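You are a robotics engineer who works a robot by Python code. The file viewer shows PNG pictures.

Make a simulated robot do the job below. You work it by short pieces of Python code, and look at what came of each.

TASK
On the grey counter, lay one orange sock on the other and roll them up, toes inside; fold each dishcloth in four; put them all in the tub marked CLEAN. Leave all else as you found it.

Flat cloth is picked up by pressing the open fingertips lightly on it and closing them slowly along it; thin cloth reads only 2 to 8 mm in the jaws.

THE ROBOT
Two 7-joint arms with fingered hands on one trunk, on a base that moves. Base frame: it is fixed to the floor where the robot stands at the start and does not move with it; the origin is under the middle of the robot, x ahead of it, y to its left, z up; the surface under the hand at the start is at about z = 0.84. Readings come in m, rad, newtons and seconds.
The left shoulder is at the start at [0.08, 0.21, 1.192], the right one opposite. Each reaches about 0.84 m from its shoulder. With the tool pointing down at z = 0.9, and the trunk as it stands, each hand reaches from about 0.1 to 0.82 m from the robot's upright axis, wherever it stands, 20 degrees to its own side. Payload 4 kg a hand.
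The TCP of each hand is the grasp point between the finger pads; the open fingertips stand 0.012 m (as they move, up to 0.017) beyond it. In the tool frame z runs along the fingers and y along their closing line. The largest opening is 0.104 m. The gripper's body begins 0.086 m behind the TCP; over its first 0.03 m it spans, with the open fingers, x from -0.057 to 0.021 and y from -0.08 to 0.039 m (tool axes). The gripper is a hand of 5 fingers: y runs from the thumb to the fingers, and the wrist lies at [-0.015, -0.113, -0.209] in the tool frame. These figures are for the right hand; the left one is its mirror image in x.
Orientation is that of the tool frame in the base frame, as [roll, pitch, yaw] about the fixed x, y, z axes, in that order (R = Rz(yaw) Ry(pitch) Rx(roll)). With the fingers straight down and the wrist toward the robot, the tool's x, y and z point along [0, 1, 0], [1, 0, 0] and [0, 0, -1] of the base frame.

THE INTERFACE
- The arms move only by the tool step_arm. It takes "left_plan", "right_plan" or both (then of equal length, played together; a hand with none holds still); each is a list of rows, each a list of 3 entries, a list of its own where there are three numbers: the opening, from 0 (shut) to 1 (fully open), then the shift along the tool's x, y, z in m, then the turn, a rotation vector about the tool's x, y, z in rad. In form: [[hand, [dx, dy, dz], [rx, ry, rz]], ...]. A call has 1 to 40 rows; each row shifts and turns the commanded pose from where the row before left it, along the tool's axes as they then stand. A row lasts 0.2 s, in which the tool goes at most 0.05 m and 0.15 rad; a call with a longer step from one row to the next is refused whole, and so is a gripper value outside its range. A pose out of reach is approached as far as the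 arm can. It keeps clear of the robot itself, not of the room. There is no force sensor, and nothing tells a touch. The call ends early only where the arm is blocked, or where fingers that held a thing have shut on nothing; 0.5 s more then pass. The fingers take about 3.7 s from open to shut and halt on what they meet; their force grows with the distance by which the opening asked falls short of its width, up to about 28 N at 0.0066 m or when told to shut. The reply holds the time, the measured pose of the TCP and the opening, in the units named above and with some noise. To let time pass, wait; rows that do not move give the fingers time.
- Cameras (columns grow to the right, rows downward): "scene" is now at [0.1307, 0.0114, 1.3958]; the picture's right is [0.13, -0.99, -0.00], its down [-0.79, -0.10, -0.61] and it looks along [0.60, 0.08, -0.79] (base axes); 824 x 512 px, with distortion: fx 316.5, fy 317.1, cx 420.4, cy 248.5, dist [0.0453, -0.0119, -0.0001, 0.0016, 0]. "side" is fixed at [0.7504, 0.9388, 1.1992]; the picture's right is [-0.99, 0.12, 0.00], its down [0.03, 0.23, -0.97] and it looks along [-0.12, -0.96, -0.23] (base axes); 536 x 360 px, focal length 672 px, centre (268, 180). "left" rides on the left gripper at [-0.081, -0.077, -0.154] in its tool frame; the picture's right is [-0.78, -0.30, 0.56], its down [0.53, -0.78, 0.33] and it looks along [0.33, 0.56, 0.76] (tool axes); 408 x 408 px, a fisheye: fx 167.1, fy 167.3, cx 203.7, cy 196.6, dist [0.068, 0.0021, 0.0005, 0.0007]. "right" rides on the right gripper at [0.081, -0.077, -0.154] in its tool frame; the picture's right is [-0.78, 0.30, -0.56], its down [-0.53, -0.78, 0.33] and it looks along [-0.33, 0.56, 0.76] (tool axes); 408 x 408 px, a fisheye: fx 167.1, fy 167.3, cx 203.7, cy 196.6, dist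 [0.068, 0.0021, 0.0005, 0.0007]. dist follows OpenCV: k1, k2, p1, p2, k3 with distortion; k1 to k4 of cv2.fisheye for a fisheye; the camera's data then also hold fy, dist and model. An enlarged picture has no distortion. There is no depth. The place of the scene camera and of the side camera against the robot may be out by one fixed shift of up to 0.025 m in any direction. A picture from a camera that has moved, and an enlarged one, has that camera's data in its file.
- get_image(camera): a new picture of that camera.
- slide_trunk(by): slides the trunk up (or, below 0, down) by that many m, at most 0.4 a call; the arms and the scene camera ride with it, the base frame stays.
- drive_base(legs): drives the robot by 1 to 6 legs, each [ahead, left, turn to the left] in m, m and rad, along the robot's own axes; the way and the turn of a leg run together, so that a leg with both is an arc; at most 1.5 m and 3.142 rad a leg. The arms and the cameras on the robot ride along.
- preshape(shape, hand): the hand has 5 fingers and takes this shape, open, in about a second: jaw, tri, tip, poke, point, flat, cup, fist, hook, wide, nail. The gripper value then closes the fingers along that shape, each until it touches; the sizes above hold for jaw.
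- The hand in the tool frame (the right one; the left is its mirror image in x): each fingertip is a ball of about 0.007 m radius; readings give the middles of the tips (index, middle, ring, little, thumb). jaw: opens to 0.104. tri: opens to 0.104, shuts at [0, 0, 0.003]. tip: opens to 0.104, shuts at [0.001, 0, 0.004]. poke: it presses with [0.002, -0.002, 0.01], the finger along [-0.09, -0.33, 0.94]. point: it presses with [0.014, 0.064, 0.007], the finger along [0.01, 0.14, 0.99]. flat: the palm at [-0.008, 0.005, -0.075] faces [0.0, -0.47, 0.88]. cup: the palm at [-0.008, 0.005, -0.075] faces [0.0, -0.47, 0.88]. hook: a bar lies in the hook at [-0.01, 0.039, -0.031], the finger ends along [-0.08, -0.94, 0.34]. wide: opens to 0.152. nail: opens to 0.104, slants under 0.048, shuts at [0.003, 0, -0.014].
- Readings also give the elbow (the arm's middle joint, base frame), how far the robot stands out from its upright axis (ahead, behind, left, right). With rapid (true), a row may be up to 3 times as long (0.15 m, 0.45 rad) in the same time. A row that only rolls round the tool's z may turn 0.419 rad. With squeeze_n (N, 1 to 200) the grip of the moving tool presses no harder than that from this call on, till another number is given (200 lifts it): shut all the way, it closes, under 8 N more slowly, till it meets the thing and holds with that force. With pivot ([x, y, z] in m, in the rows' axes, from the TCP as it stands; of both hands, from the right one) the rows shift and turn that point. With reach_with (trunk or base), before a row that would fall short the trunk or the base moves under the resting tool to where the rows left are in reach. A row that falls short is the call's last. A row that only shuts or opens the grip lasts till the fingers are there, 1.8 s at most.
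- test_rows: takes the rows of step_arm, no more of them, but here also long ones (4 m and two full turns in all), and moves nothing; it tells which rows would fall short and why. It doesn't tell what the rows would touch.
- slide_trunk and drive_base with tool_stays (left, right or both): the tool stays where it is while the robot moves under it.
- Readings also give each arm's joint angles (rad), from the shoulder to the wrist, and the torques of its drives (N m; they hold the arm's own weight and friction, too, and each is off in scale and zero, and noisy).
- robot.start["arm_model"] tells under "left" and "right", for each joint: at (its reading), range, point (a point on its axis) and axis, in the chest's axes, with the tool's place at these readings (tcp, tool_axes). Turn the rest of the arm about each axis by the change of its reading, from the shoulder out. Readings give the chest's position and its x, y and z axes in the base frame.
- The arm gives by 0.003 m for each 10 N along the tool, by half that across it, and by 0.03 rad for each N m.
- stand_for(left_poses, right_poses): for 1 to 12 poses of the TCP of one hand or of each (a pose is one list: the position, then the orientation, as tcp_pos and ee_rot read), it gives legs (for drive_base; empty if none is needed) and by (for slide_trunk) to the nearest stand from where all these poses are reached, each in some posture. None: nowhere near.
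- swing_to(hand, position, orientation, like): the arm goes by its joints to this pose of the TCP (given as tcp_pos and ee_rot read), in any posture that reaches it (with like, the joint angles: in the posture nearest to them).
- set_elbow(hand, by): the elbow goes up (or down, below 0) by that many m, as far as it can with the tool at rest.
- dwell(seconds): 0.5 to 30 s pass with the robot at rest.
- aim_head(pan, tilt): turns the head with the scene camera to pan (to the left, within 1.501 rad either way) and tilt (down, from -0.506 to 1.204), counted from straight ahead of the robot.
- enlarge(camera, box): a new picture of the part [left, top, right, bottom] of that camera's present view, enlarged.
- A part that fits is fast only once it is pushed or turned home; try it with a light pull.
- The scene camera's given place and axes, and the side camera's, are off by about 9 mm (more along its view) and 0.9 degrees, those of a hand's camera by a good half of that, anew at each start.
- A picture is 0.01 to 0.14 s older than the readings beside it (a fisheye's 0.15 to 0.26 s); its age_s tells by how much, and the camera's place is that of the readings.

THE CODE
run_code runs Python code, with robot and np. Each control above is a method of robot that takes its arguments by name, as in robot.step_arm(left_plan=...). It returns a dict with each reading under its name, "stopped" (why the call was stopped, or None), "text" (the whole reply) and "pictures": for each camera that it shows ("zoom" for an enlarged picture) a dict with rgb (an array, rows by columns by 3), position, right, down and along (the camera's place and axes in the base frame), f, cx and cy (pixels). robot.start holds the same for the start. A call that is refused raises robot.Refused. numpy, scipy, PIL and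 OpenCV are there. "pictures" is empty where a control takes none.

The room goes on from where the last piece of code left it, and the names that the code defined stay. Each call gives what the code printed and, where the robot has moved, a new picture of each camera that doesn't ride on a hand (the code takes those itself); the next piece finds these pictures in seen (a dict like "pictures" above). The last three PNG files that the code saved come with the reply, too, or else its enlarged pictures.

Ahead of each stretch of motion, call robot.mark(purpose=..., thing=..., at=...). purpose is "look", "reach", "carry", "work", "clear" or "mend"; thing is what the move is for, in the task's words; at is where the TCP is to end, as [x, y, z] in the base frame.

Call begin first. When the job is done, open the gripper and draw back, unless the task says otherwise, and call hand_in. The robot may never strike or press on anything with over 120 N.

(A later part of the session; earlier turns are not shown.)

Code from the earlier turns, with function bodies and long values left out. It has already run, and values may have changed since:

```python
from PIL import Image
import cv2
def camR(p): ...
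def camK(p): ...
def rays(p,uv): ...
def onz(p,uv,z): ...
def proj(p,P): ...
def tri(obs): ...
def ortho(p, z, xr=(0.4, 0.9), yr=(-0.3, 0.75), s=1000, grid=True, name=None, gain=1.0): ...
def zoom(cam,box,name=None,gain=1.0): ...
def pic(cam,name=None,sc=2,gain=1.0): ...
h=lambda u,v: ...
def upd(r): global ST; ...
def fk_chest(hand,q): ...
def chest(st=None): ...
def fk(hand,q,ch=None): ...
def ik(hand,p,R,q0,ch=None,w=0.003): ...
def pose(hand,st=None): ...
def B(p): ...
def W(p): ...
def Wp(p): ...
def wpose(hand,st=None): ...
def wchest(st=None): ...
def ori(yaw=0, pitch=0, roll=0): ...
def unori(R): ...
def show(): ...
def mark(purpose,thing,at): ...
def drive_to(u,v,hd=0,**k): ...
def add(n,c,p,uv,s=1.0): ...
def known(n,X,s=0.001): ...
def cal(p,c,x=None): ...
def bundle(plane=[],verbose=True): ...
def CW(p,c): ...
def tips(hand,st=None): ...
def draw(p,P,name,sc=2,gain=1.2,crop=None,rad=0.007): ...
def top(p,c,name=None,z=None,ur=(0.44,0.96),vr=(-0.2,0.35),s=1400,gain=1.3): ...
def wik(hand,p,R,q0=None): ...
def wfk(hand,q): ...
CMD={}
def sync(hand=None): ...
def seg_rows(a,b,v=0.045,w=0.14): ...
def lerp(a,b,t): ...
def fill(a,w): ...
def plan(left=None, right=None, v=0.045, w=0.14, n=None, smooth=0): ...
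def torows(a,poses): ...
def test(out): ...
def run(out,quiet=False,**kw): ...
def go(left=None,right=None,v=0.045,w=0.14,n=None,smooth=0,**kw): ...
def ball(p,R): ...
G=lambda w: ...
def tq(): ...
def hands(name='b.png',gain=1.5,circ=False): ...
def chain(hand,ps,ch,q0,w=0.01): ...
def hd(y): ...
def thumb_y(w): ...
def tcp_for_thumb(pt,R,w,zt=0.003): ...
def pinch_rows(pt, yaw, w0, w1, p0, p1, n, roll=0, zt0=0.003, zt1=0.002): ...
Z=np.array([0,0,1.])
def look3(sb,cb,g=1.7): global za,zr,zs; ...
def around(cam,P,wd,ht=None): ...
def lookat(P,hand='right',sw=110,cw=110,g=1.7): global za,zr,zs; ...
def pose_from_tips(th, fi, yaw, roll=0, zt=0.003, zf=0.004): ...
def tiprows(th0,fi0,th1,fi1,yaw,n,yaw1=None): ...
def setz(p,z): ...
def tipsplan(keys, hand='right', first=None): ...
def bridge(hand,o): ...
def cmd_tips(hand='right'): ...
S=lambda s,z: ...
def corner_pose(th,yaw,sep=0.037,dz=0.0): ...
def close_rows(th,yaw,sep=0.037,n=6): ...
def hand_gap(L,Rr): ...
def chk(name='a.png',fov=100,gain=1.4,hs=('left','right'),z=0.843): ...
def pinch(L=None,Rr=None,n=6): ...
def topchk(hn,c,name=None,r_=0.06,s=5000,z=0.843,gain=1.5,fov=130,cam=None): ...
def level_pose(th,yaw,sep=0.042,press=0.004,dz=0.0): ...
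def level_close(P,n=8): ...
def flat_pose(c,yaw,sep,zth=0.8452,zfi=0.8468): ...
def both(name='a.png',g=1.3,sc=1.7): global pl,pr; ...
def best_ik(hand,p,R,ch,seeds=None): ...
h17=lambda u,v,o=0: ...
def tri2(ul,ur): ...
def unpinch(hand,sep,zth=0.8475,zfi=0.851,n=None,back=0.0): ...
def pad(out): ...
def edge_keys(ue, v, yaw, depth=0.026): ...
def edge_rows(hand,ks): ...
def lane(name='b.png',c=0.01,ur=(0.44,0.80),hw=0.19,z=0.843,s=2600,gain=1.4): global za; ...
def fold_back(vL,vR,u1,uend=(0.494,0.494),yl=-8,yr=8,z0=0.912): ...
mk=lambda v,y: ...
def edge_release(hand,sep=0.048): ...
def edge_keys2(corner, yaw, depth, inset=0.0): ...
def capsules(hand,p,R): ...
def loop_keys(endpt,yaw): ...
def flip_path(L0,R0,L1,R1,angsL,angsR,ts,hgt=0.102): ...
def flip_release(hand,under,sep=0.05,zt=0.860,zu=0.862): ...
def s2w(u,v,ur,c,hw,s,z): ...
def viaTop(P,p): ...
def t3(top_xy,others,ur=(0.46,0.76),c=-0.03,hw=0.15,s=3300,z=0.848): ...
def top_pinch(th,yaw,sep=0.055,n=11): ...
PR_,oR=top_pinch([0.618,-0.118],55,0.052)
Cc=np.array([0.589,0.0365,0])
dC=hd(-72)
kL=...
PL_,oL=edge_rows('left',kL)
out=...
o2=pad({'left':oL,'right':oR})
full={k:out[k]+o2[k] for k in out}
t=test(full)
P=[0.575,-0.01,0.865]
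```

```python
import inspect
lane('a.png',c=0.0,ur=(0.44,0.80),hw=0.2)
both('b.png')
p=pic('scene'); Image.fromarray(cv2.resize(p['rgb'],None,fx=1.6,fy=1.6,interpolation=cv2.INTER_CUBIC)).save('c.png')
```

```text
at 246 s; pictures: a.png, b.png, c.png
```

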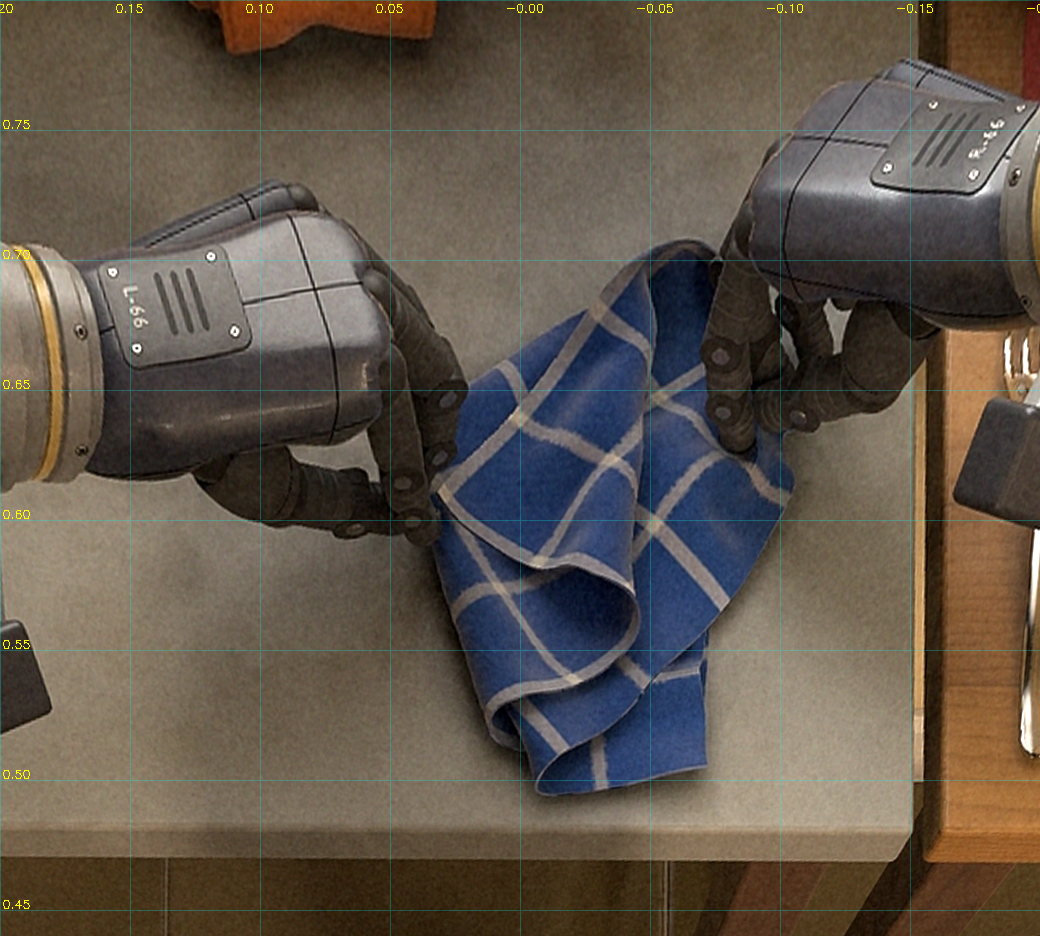

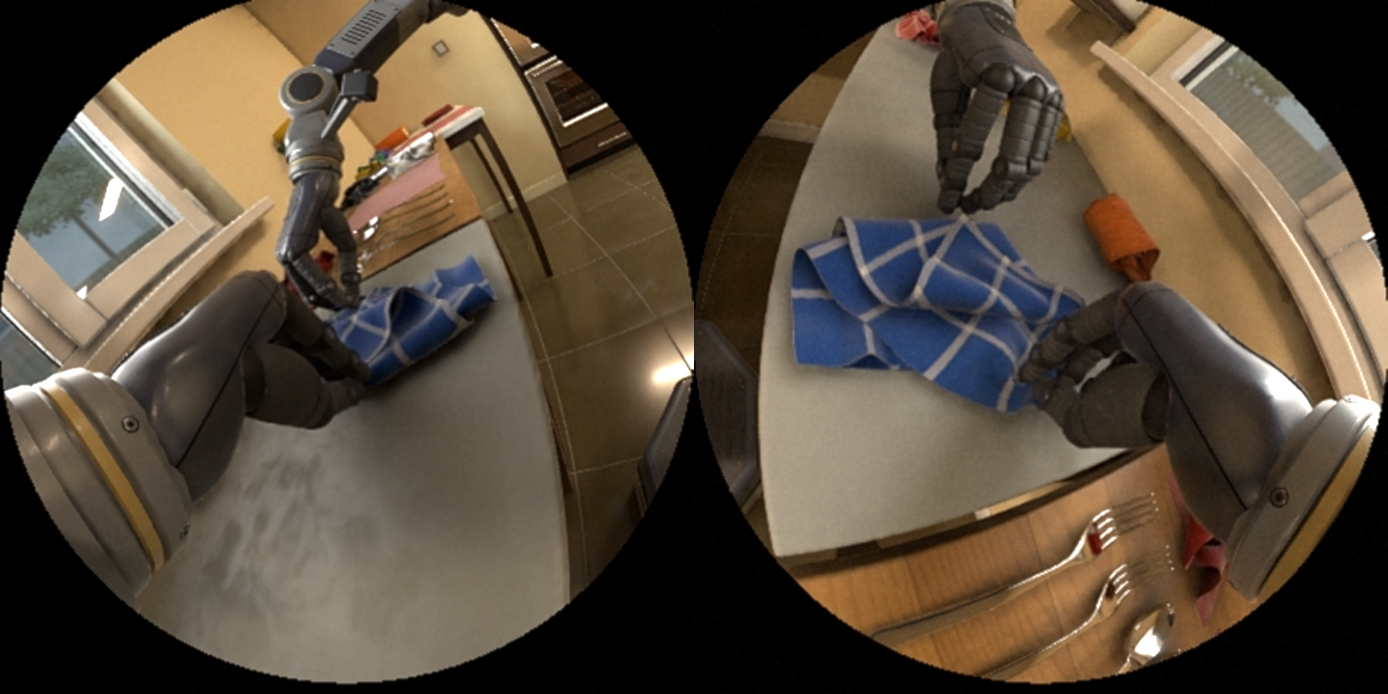

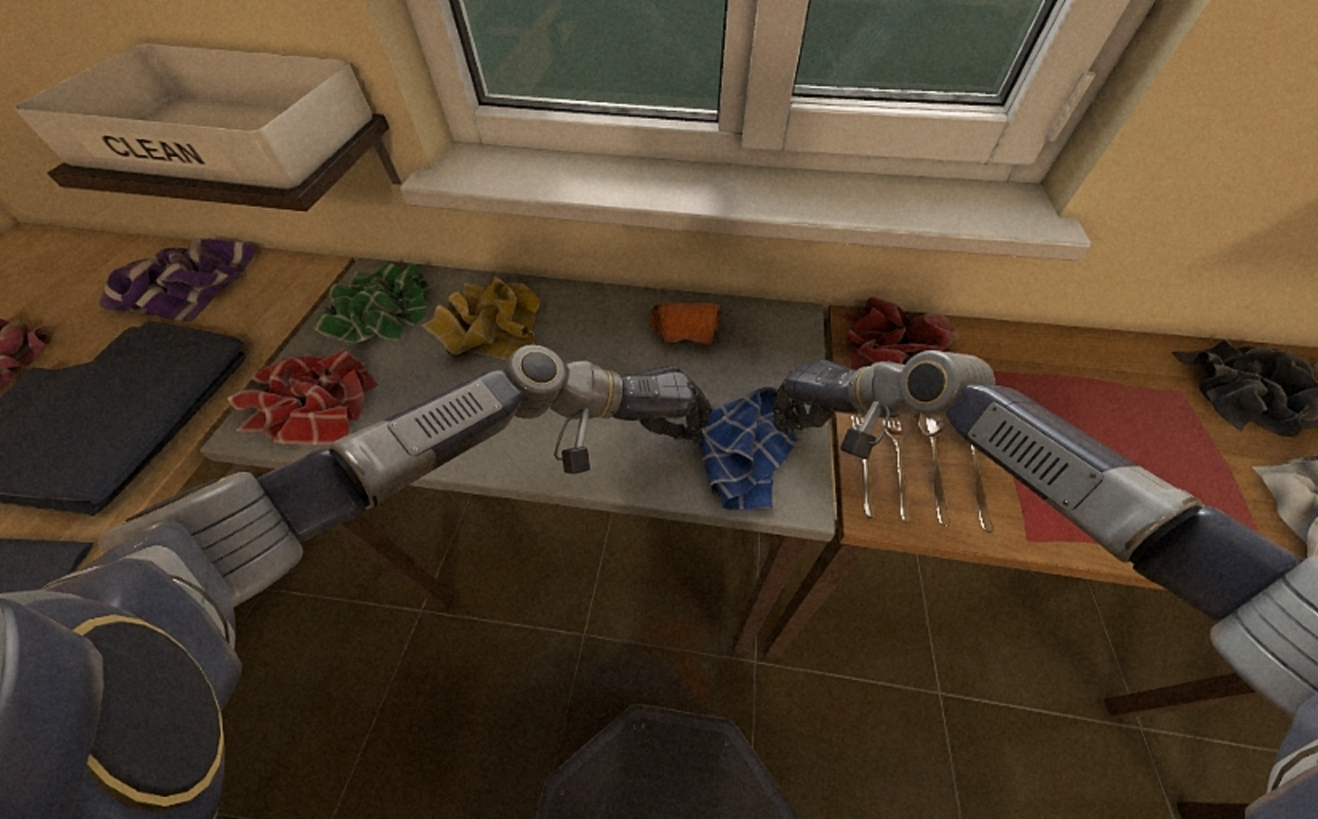

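```python
P=np.array([0.59,0.0,0.862])
za=zoom('scene',around('scene',P,90),'a.png',1.6)
zl=zoom('left',around('left',P,110),'b.png',1.5)
zr=zoom('right',around('right',P,110),'c.png',1.4)
print(za['rgb'].shape,zl['rgb'].shape, tips('left').round(3), tips('right').round(3))
```

```text
(511, 824, 3) (408, 408, 3) [[0.584 0.036 0.865]
 [0.6   0.043 0.865]
 [0.615 0.053 0.867]
 [0.628 0.062 0.88 ]
 [0.588 0.048 0.862]] [[ 0.637 -0.084  0.849]
 [ 0.647 -0.097  0.851]
 [ 0.659 -0.108  0.851]
 [ 0.671 -0.115  0.865]
 [ 0.636 -0.095  0.854]]
at 246 s; pictures: a.png, b.png, c.png
```

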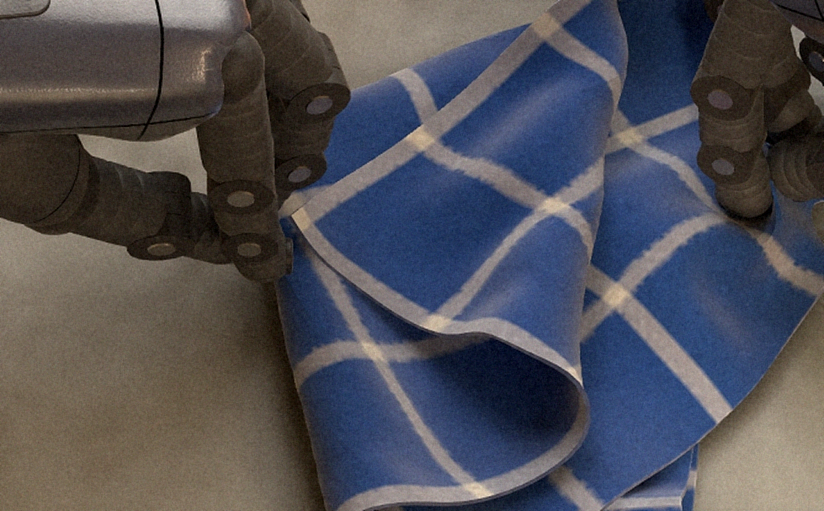

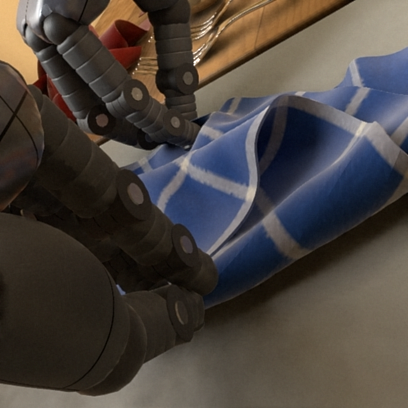

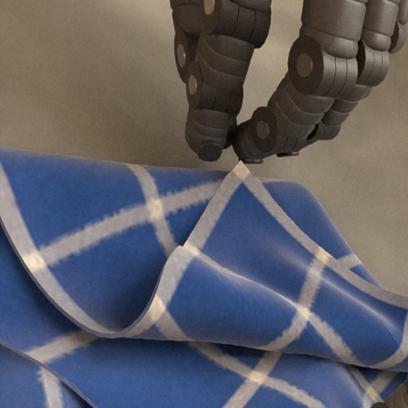

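```python
A=np.array
out=plan(left=[(A([0.585,0.075,0.89]),ori(-66,-24,-5),G(0.01)),(A([0.57,0.13,0.93]),ori(-40,-14,-22),G(0.035)),(A([0.56,0.14,0.955]),ori(-15,-5,-42),G(0.06))],
         right=[(A([0.630,-0.090,0.90]),ori(52,-6,0),0),(A([0.61,-0.065,1.05]),ori(35,-6,6),0),(A([0.59,-0.06,1.195]),ori(15,-6,12),0)],n=[3,6,6],smooth=1)
print(len(out['left']),test(out)); print([hand_gap(l,r) for l,r in zip(out['left'],out['right'])])
```

```text
15 every row is in reach
left fingertips at the last pose, as now bent (base frame): [[0.573, 0.05, 0.957], [0.581, 0.062, 0.945], [0.588, 0.075, 0.937], [0.598, 0.093, 0.936], [0.57, 0.061, 0.952]]
right fingertips at the last pose, as now bent (base frame): [[0.584, -0.131, 1.195], [0.585, -0.153, 1.191], [0.583, -0.171, 1.19], [0.586, -0.187, 1.199], [0.58, -0.143, 1.197]]
[np.float64(0.088), np.float64(0.095), np.float64(0.102), np.float64(0.109), np.float64(0.118), np.float64(0.13), np.float64(0.14), np.float64(0.151), np.float64(0.163), np.float64(0.177), np.float64(0.191), np.float64(0.207), np.float64(0.225), np.float64(0.243), np.float64(0.258)]
at 246 s; pictures: scene, side
```

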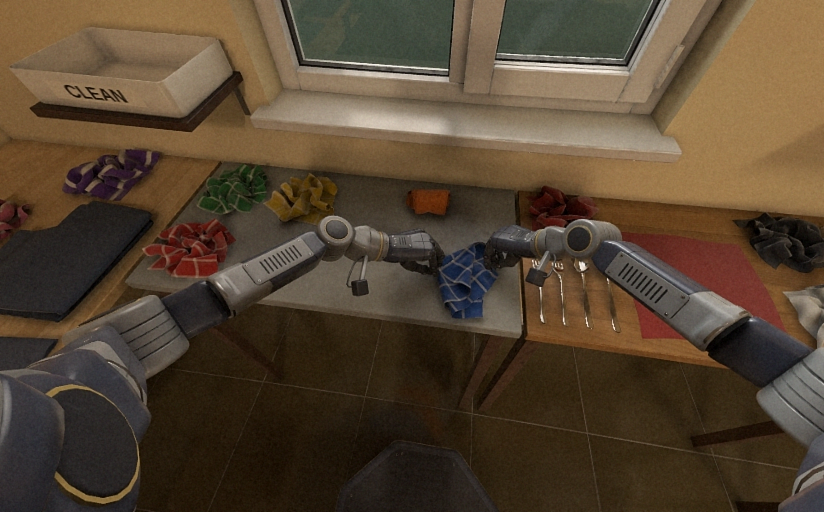

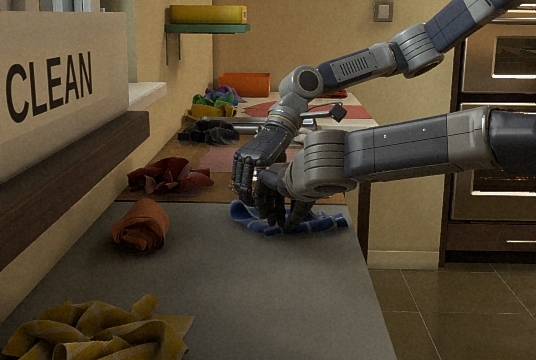

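```python
mark('mend','blue dishcloth',out['right'][-1][0])
r=run(out)
both('a.png')
zs=zoom('side',around('side',A([0.59,-0.04,1.02]),330),'b.png',1.7)
za=zoom('scene',around('scene',A([0.59,-0.03,1.0]),260),'c.png',1.5)
```

```text
left at [0.5601 0.1406 0.955 ] [-15.  -5. -42.] err mm [0.1 0.6 0. ] rot 0.001 w 0.0598 q [ 1.17  1.25 -1.96  1.65  2.06 -0.38 -0.1 ]
right at [ 0.5903 -0.0594  1.1949] [15.3 -6.1 12.1] err mm [ 0.3  0.6 -0.1] rot 0.006 w 0.0014 q [ 0.75  1.62 -1.18  1.82  1.3  -1.27  0.88]
at 250 s; pictures: scene, side, a.png, b.png, c.png
```

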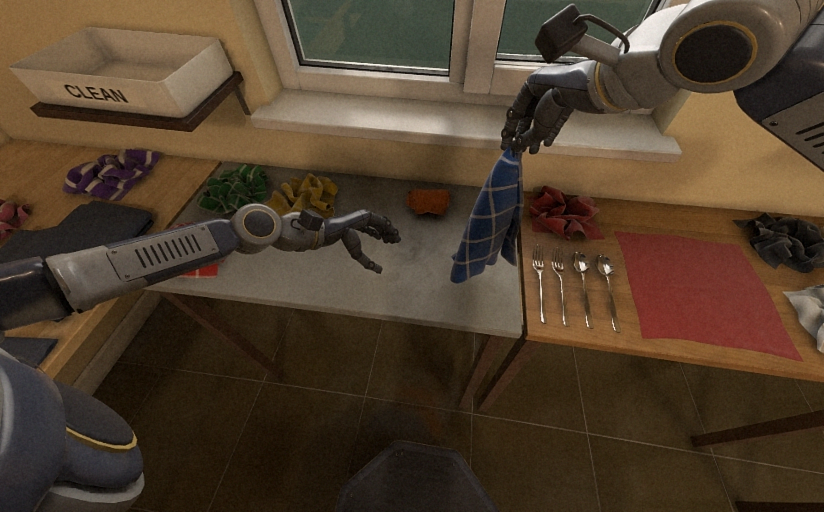

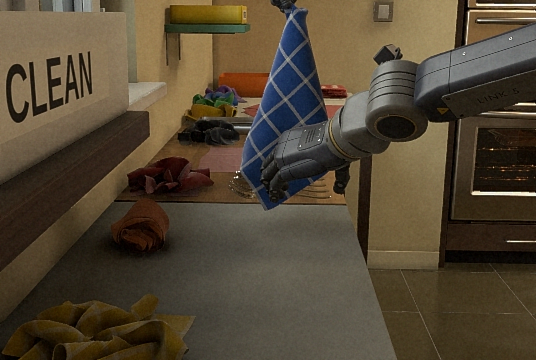

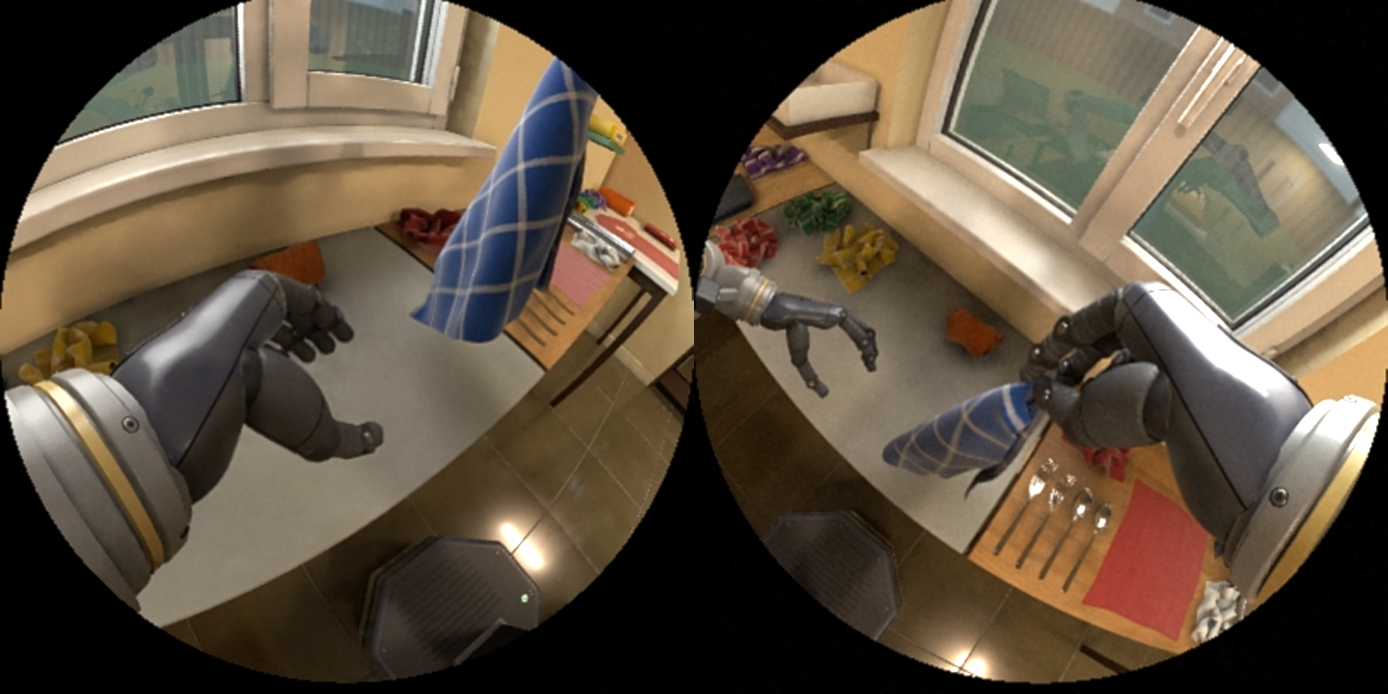

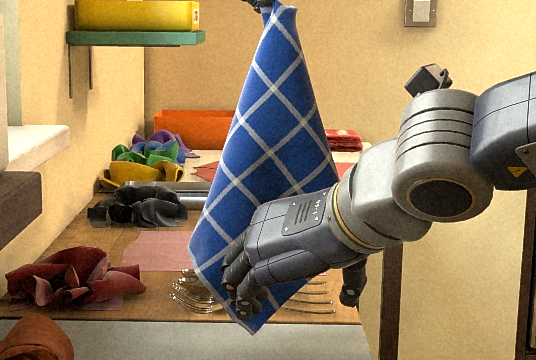

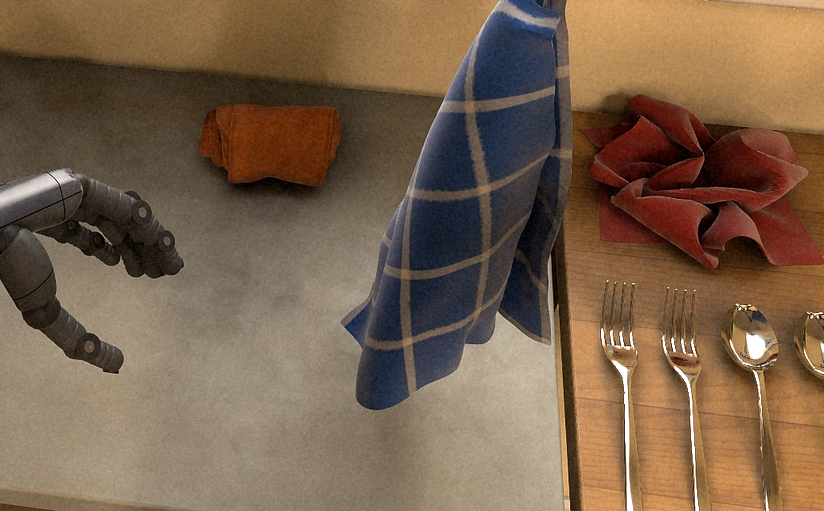

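```python
P=A([0.585,-0.06,0.96])
za=zoom('scene',around('scene',P,150),'a.png',1.8)
zl=zoom('left',around('left',P,150),'b.png',1.6)
zr=zoom('right',around('right',P,130),'c.png',1.6)
print(CW(za,'scene')['position'],CW(zl,'left')['position'],CW(zr,'right')['position'],CW(zs,'side')['position'])
```

```text
[0.202  0.0254 1.4659] [0.4815 0.2063 1.1132] [ 0.4922 -0.0352  1.3478] [0.6028 1.034  1.1803]
at 254 s; pictures: a.png, b.png, c.png
```

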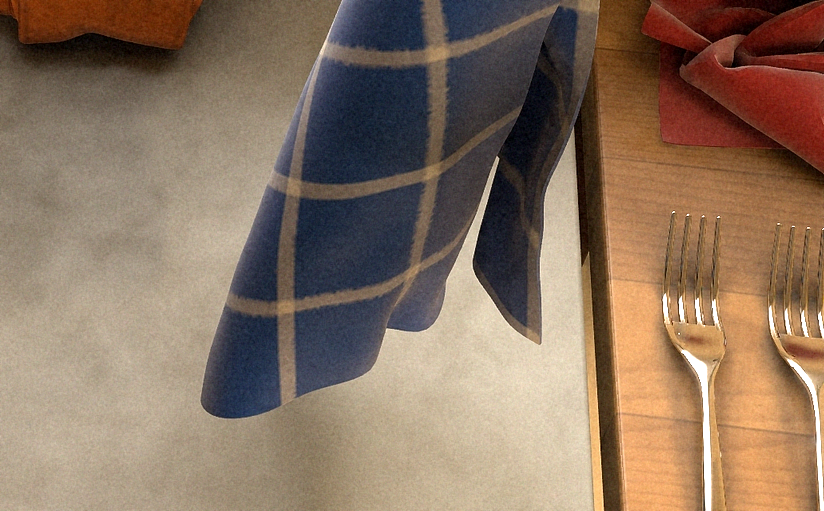

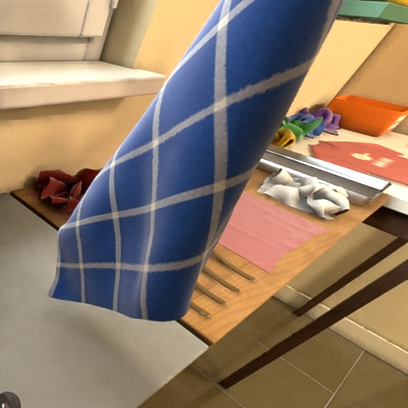

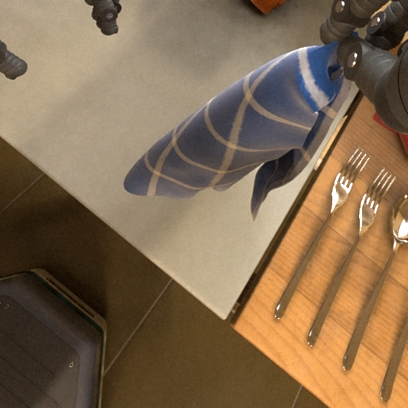

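```python
P=A([0.57,-0.09,0.95])
za=zoom('scene',around('scene',P,150),'a.png',1.9)
zs=zoom('side',around('side',A([0.59,-0.04,1.0]),300),'b.png',1.7)
zr=zoom('right',around('right',P,100),'c.png',1.7)
```

```text
at 254 s; pictures: a.png, b.png, c.png
```

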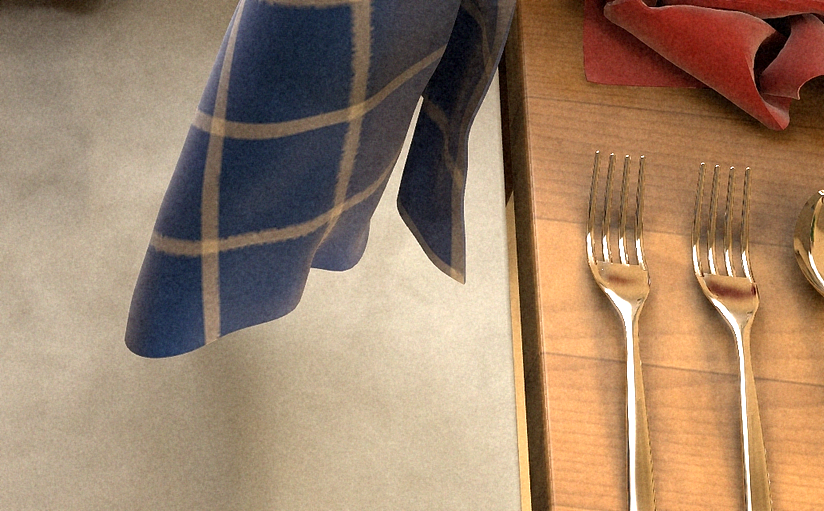

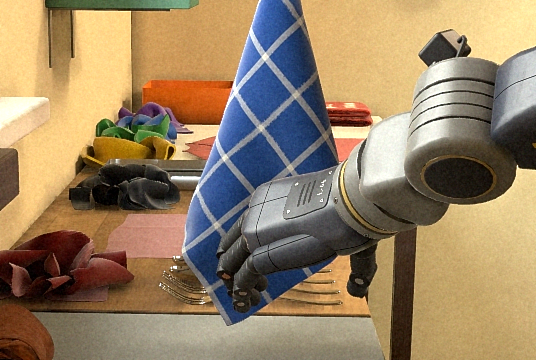

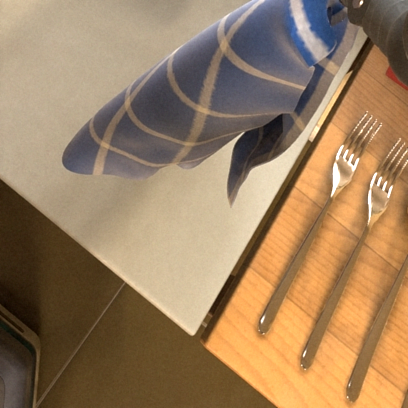

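```python
ca,cr,cs,cl=CW(za,'scene'),CW(zr,'right'),CW(zs,'side'),CW(zl,'left')
print('C',tri([(ca,(465,284)),(cr,(231,207))]))
print('C next',tri([(ca,(398,205)),(cr,(228,180))]), tri([(ca,(398,205)),(cr,(236,145))]))
print('stripe on BC',tri([(ca,(463,190)),(cr,(248,170))]))
print('D',tri([(cs,(227,326)),(cl,(48,298))]))
print('near lobe',tri([(ca,(135,352)),(cr,(65,168))]))
print('inner lobe',tri([(ca,(345,270)),(cr,(186,168))]))
print(tips('right').round(3))
```

```text
C (array([ 0.5436, -0.1002,  0.9757]), [0.0006, 0.0006])
C next (array([ 0.5498, -0.0779,  1.007 ]), [0.0068, 0.0068]) (array([ 0.5746, -0.0792,  0.9743]), [0.0014, 0.0014])
stripe on BC (array([ 0.5608, -0.0926,  1.0047]), [0.0002, 0.0002])
D (array([ 0.6241, -0.001 ,  0.8729]), [0.0022, 0.0022])
near lobe (array([0.5072, 0.0039, 0.9653]), [0.0042, 0.0042])
inner lobe (array([ 0.5452, -0.0606,  0.9734]), [0.0008, 0.0008])
[[ 0.597 -0.045  1.194]
 [ 0.601 -0.067  1.191]
 [ 0.601 -0.085  1.19 ]
 [ 0.606 -0.101  1.197]
 [ 0.593 -0.057  1.197]]
at 254 s; pictures: none, as the robot has not moved
```

```python
am=robot.start['arm_model']
for hn in('left','right'):
    js=am[hn]['joints'] if 'joints' in am[hn] else am[hn]
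    try: print(hn,[np.round(j['range'],2).tolist() for j in js])
    except Exception as e: print(am[hn])
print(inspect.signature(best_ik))
for yaw,roll,pitch in[(-30,35,0),(-45,45,0),(-60,55,0),(-60,70,0),(-75,60,0),(-90,70,0),(-60,40,15),(-75,45,20)]:
    for p in([0.64,0.0,1.195],[0.66,0.08,1.195]):
        print('R',yaw,pitch,roll,p,best_ik('right',A(p),ori(yaw,pitch,roll),wchest()))
for yaw,roll in[(30,-55),(45,-60),(60,-65),(75,-70)]:
    for p in([0.60,0.05,0.975],[0.62,0.13,0.975]):
        print('L',yaw,roll,p,best_ik('left',A(p),ori(yaw,0,roll),wchest()))
```

```text
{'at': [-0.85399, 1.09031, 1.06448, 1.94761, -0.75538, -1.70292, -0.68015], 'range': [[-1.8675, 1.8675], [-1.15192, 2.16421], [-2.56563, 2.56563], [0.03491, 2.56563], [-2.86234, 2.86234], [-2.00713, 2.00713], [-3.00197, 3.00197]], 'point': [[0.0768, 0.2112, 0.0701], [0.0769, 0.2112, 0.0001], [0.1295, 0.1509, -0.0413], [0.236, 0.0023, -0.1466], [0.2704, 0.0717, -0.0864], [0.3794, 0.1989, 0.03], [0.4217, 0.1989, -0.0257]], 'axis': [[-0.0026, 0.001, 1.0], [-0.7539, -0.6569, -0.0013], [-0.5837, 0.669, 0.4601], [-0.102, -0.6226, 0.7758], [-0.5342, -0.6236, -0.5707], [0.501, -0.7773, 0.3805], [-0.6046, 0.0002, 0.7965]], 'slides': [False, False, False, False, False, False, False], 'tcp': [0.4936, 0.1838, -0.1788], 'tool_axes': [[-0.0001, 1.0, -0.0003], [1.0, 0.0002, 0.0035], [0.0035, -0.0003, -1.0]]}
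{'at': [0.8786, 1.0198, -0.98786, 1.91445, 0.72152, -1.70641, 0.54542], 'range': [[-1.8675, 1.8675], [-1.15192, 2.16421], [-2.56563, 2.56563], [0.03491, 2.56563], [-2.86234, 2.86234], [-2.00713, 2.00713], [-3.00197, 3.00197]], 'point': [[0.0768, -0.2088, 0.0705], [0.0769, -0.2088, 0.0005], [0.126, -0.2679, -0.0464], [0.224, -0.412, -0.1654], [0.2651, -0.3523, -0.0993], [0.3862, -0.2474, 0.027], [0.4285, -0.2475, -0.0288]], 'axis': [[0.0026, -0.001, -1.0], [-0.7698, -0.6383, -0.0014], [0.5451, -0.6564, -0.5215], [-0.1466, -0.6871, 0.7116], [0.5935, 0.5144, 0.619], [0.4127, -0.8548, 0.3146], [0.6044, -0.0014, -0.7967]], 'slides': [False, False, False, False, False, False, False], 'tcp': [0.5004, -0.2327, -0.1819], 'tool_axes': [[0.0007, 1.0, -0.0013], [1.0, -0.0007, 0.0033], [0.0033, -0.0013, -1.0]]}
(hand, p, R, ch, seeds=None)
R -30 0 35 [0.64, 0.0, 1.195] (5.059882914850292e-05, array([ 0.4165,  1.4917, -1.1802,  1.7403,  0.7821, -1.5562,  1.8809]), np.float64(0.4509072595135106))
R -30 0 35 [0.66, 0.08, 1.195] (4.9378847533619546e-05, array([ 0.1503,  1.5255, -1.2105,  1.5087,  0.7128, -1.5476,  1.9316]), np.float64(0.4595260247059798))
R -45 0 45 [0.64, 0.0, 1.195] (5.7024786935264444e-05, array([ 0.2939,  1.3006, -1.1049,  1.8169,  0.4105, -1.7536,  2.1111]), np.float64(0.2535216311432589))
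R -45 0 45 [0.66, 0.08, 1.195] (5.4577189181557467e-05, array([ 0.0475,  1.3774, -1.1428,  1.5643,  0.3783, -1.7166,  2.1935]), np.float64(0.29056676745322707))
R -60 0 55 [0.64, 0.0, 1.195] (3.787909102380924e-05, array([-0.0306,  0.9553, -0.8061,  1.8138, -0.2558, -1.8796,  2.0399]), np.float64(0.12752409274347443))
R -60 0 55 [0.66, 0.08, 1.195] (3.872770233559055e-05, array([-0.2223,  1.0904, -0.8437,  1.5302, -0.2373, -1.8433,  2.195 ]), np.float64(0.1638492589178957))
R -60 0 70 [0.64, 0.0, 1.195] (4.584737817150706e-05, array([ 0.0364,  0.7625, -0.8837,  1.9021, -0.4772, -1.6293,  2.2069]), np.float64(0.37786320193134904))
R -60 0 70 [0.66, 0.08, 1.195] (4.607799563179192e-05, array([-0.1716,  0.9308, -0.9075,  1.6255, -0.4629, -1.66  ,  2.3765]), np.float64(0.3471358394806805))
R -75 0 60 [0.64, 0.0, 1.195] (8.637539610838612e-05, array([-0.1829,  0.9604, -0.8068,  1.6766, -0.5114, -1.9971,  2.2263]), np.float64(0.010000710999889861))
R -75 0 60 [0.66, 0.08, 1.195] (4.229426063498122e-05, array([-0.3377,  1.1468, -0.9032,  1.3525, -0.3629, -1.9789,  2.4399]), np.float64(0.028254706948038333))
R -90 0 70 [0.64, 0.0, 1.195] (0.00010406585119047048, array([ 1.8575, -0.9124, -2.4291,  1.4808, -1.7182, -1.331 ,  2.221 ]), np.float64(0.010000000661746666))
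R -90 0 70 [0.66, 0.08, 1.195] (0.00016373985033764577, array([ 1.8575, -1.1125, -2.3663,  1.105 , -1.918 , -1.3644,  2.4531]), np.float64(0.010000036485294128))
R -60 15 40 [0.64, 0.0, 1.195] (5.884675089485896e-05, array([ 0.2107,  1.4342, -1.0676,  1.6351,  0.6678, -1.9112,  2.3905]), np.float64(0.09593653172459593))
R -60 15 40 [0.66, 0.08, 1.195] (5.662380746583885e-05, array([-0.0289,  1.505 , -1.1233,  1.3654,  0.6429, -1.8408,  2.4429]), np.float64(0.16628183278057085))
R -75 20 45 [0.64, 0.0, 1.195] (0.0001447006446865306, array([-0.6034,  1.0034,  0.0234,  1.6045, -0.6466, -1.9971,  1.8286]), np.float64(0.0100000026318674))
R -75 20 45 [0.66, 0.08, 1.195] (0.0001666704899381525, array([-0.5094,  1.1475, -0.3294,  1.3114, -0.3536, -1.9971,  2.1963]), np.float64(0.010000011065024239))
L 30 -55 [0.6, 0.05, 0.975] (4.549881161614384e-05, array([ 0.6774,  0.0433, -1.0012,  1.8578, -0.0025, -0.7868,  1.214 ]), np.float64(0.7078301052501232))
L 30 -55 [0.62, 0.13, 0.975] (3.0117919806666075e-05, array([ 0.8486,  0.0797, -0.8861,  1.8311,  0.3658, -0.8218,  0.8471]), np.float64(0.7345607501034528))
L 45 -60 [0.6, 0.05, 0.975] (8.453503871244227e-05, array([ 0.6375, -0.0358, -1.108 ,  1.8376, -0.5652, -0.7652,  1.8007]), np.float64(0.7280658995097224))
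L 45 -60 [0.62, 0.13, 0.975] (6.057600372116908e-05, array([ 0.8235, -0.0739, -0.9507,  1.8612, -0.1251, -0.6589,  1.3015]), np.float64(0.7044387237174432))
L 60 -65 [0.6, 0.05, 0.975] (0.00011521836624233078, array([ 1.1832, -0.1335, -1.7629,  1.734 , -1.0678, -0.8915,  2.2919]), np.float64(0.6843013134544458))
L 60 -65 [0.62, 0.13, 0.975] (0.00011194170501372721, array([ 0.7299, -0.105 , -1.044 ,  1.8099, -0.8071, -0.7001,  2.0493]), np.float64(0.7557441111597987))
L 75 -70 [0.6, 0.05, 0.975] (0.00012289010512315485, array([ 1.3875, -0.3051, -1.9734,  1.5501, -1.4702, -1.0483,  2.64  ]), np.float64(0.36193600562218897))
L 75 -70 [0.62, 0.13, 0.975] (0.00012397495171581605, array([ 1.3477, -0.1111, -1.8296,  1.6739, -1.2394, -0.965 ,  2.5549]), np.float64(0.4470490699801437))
at 254 s; pictures: none, as the robot has not moved
```

```python
out=plan(left=[(A([0.53,0.13,0.99]),ori(40,0,-55),G(0.04))],right=[(A([0.64,-0.01,1.20]),ori(-45,0,45),0)],n=[12])
t=test(out); print(len(out['left']),t[:300]); print([float(hand_gap(l,r)) for l,r in zip(out['left'],out['right'])])
if t.startswith('every'):
    mark('mend','blue dishcloth',out['right'][-1][0]); r=run(out)
    robot.dwell(seconds=1.0)
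    P=A([0.61,0.0,0.98])
    za=zoom('scene',around('scene',P,150),'a.png',1.9)
    zl=zoom('left',around('left',P,150),'b.png',1.6)
    zr=zoom('right',around('right',P,130),'c.png',1.7)
```

```text
12 every row is in reach
left fingertips at the last pose, as now bent (base frame): [[0.579, 0.066, 0.993], [0.574, 0.075, 0.979], [0.567, 0.086, 0.967], [0.559, 0.102, 0.961], [0.513, 0.031, 0.988]]
right fingertips at the last pose, as now bent (base frame): [[0.648, -0.103, 1.206], [0.633, -0.112, 
[0.257, 0.255, 0.249, 0.243, 0.236, 0.23, 0.224, 0.218, 0.213, 0.209, 0.194, 0.177]
left at [0.5299 0.1299 0.9896] [ 39.9  -0.  -55.3] err mm [-0.1 -0.1 -0.4] rot 0.005 w 0.0397 q [ 0.96  1.3  -2.34  2.17  2.79  1.19 -0.1 ]
right at [ 0.6405 -0.01    1.1997] [-44.8  -0.   45.2] err mm [ 0.5  0.  -0.3] rot 0.005 w 0.0014 q [ 0.41  1.52 -1.28  1.84  0.63 -1.64  2.3 ]
at 259 s; pictures: scene, side, a.png, b.png, c.png
```

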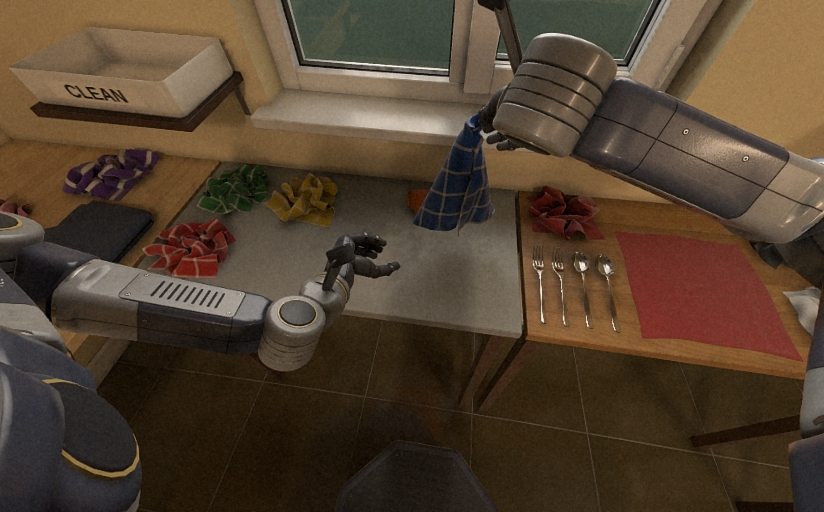

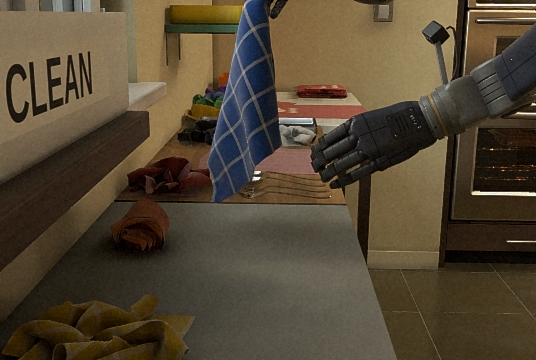

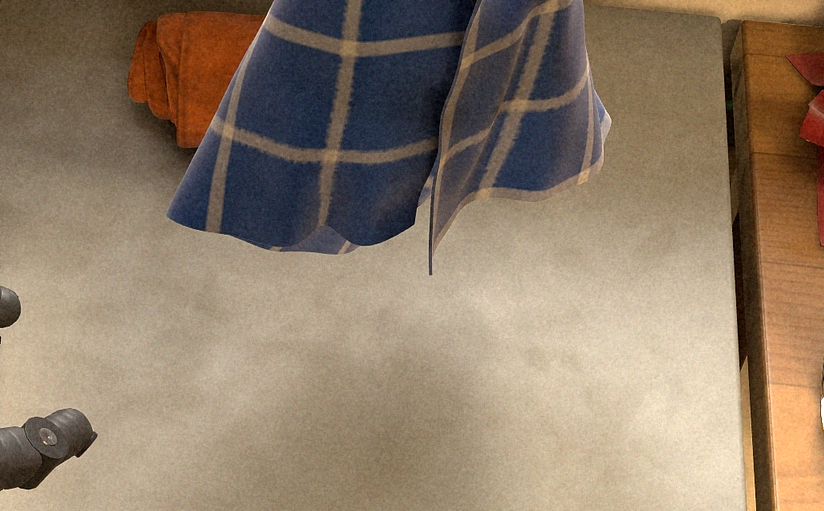

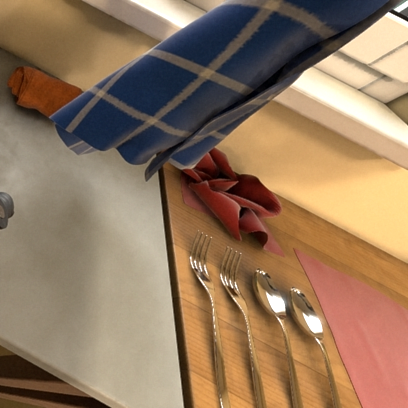

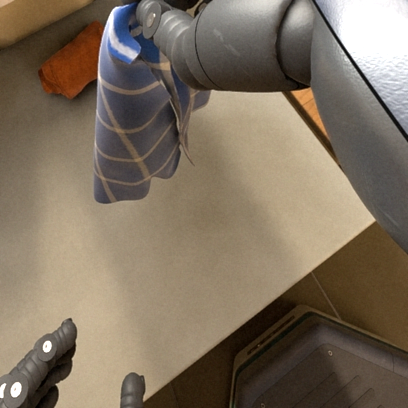

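```python
ca,cr,cl=CW(za,'scene'),CW(zr,'right'),CW(zl,'left')
Cc,e=tri([(ca,(430,274)),(cr,(194,165)),(cl,(146,180))]); print(Cc,e)
za=zoom('scene',around('scene',Cc+Z*0.01,90),'a.png',2.0)
zl=zoom('left',around('left',Cc,70),'b.png',1.8)
zs=zoom('side',around('side',Cc,130),'c.png',1.9)
zr=zoom('right',around('right',Cc,70))
print(proj(CW(zs,'side'),Cc),proj(CW(za,'scene'),Cc),proj(CW(zl,'left'),Cc))
```

```text
[ 0.599  -0.0017  0.9848] [0.0033, 0.0021, 0.0022]
[[269.7556 182.4999]] [[415.3061 290.8418]] [[178.0738 186.8781]]
at 261 s; pictures: a.png, b.png, c.png
```

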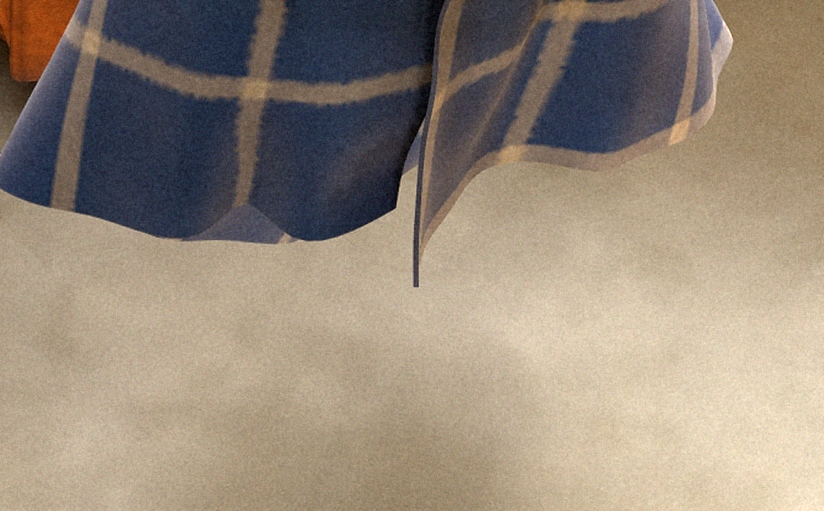

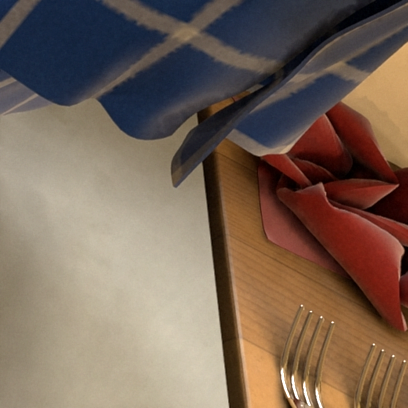

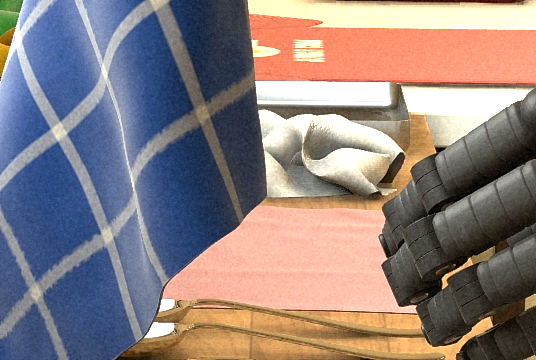

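```python
ca,cl,cs=CW(za,'scene'),CW(zl,'left'),CW(zs,'side')
for nm,a,b in[('C',(416,287),(176,187)),('lobe',(310,240),(150,139)),('lobe end',(396,207),(197,113)),('notch',(248,205),(98,98)),('CD stripe',(510,155),(232,135)),('BC stripe',(438,88),(280,80)),('CD2',(598,168),(285,153))]:
    print(nm,tri([(ca,a),(cl,b)]))
print(tri([(ca,(0,188)),(cs,(266,198))]))
print(tips('left').round(3),wpose('left')[0])
```

```text
C (array([ 0.6005, -0.002 ,  0.9836]), [0.0005, 0.0005])
lobe (array([0.596 , 0.0216, 1.0004]), [0.0007, 0.0007])
lobe end (array([0.6101, 0.0061, 1.0034]), [0.0036, 0.0036])
notch (array([0.6103, 0.0357, 0.9935]), [0.0002, 0.0002])
CD stripe (array([ 0.6321, -0.02  ,  0.9922]), [0.0014, 0.0014])
BC stripe (array([ 0.6153, -0.0009,  1.0296]), [0.0007, 0.0007])
CD2 (array([ 0.6304, -0.0382,  0.9954]), [0.0004, 0.0004])
(array([0.6021, 0.0887, 0.9975]), [0.0019, 0.0019])
[[0.555 0.142 0.993]
 [0.548 0.15  0.978]
 [0.541 0.159 0.966]
 [0.531 0.176 0.961]
 [0.51  0.11  0.988]] [0.5299 0.1299 0.9896]
at 261 s; pictures: none, as the robot has not moved
```

```python
for yaw,roll in[(75,-100),(70,-90),(60,-100),(60,-80),(80,-75)]:
    R=ori(yaw,0,roll); tgt=A([0.615,-0.006,0.996])
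    out=plan(left=[(tgt-R[:,2]*0.05,R,G(0.024)),(tgt,R,G(0.024))])
    t=test(out); print(yaw,roll,len(out['left']),t[:420].replace('\n',' | ')); print('  ',best_ik('left',tgt,R,wchest()),hand_gap(out['left'][-1],CMD['right']))
```

```text
75 -100 10 every row is in reach | left fingertips at the last pose, as now bent (base frame): [[0.621, -0.071, 1.003], [0.624, -0.072, 0.986], [0.624, -0.071, 0.969], [0.616, -0.065, 0.952], [0.6, -0.121, 0.997]]
   (9.37589724469147e-05, array([ 1.5005, -0.6444, -1.655 ,  1.072 ,  0.4323,  0.9569,  0.6475]), np.float64(0.3669659214652028)) 0.156
70 -90 8 every row is in reach | left fingertips at the last pose, as now bent (base frame): [[0.624, -0.072, 1.002], [0.624, -0.072, 0.985], [0.621, -0.07, 0.968], [0.612, -0.062, 0.953], [0.597, -0.12, 0.996]]
   (5.786220592720682e-05, array([ 1.36  , -0.6213, -1.5908,  1.2944,  0.681 ,  0.7142,  0.3269]), np.float64(0.5075290438357767)) 0.156
60 -100 9 every row is in reach | left fingertips at the last pose, as now bent (base frame): [[0.627, -0.075, 1.003], [0.63, -0.077, 0.986], [0.629, -0.075, 0.969], [0.623, -0.068, 0.952], [0.593, -0.118, 0.997]]
   (7.857533108471941e-05, array([ 1.3381, -0.4452, -1.6207,  1.2707,  0.5158,  0.6606,  0.7303]), np.float64(0.5293525794675547)) 0.156
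60 -80 6 every row is in reach | left fingertips at the last pose, as now bent (base frame): [[0.629, -0.076, 1.001], [0.626, -0.074, 0.985], [0.622, -0.069, 0.969], [0.612, -0.059, 0.956], [0.593, -0.118, 0.996]]
   (4.2313875605486743e-05, array([ 1.2991, -0.7662, -1.3481,  1.523 ,  0.6519,  0.274 ,  0.0972]), np.float64(0.3856943667584648)) 0.132
80 -75 8 every row is in reach | left fingertips at the last pose, as now bent (base frame): [[0.622, -0.07, 1.001], [0.618, -0.069, 0.985], [0.61, -0.065, 0.969], [0.596, -0.059, 0.958], [0.602, -0.122, 0.996]]
   (0.0001253217495922268, array([ 1.7548, -0.4464, -2.4482,  1.2913, -1.6052, -1.236 ,  2.8305]), np.float64(0.11267845460442283)) 0.111
at 261 s; pictures: scene, side
```

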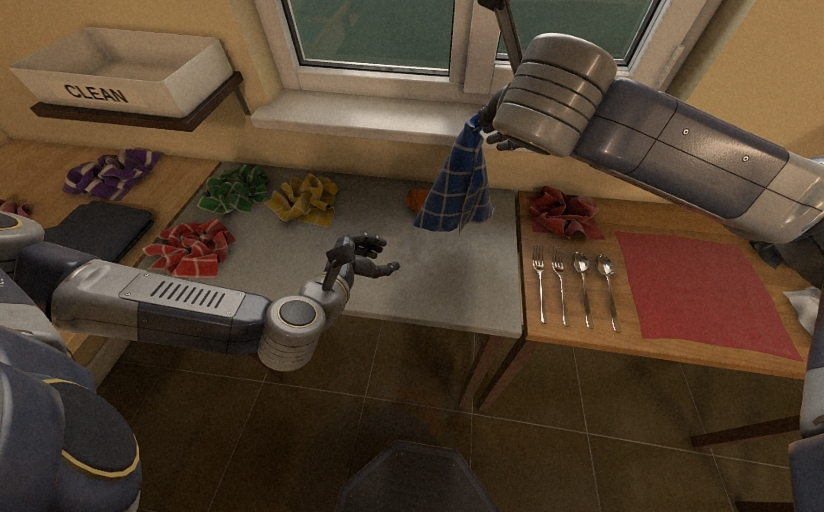

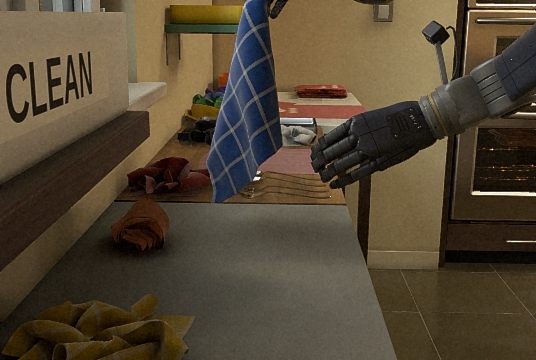

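```python
R=ori(75,0,-100); tgt=A([0.613,-0.011,0.995])
mark('mend','blue dishcloth',tgt)
r=go(left=[(A([0.565,-0.007,0.987]),R,G(0.025))])
zl=zoom('left',around('left',A([0.595,-0.005,0.99]),90),'b.png',1.7)
za=zoom('scene',around('scene',A([0.595,0.0,0.99]),90),'a.png',1.9)
print(tips('left').round(3))
```

```text
left at [ 0.5647 -0.0075  0.9868] [  75.2    0.1 -100.3] err mm [-0.3 -0.5 -0.2] rot 0.006 w 0.0259 q [-0.14  0.5  -1.46  1.16  2.03  1.84  0.39]
[[ 0.571  0.01   0.994]
 [ 0.575  0.01   0.977]
 [ 0.574  0.011  0.96 ]
 [ 0.566  0.015  0.942]
 [ 0.562 -0.025  0.987]]
at 263 s; pictures: scene, side, b.png, a.png
```

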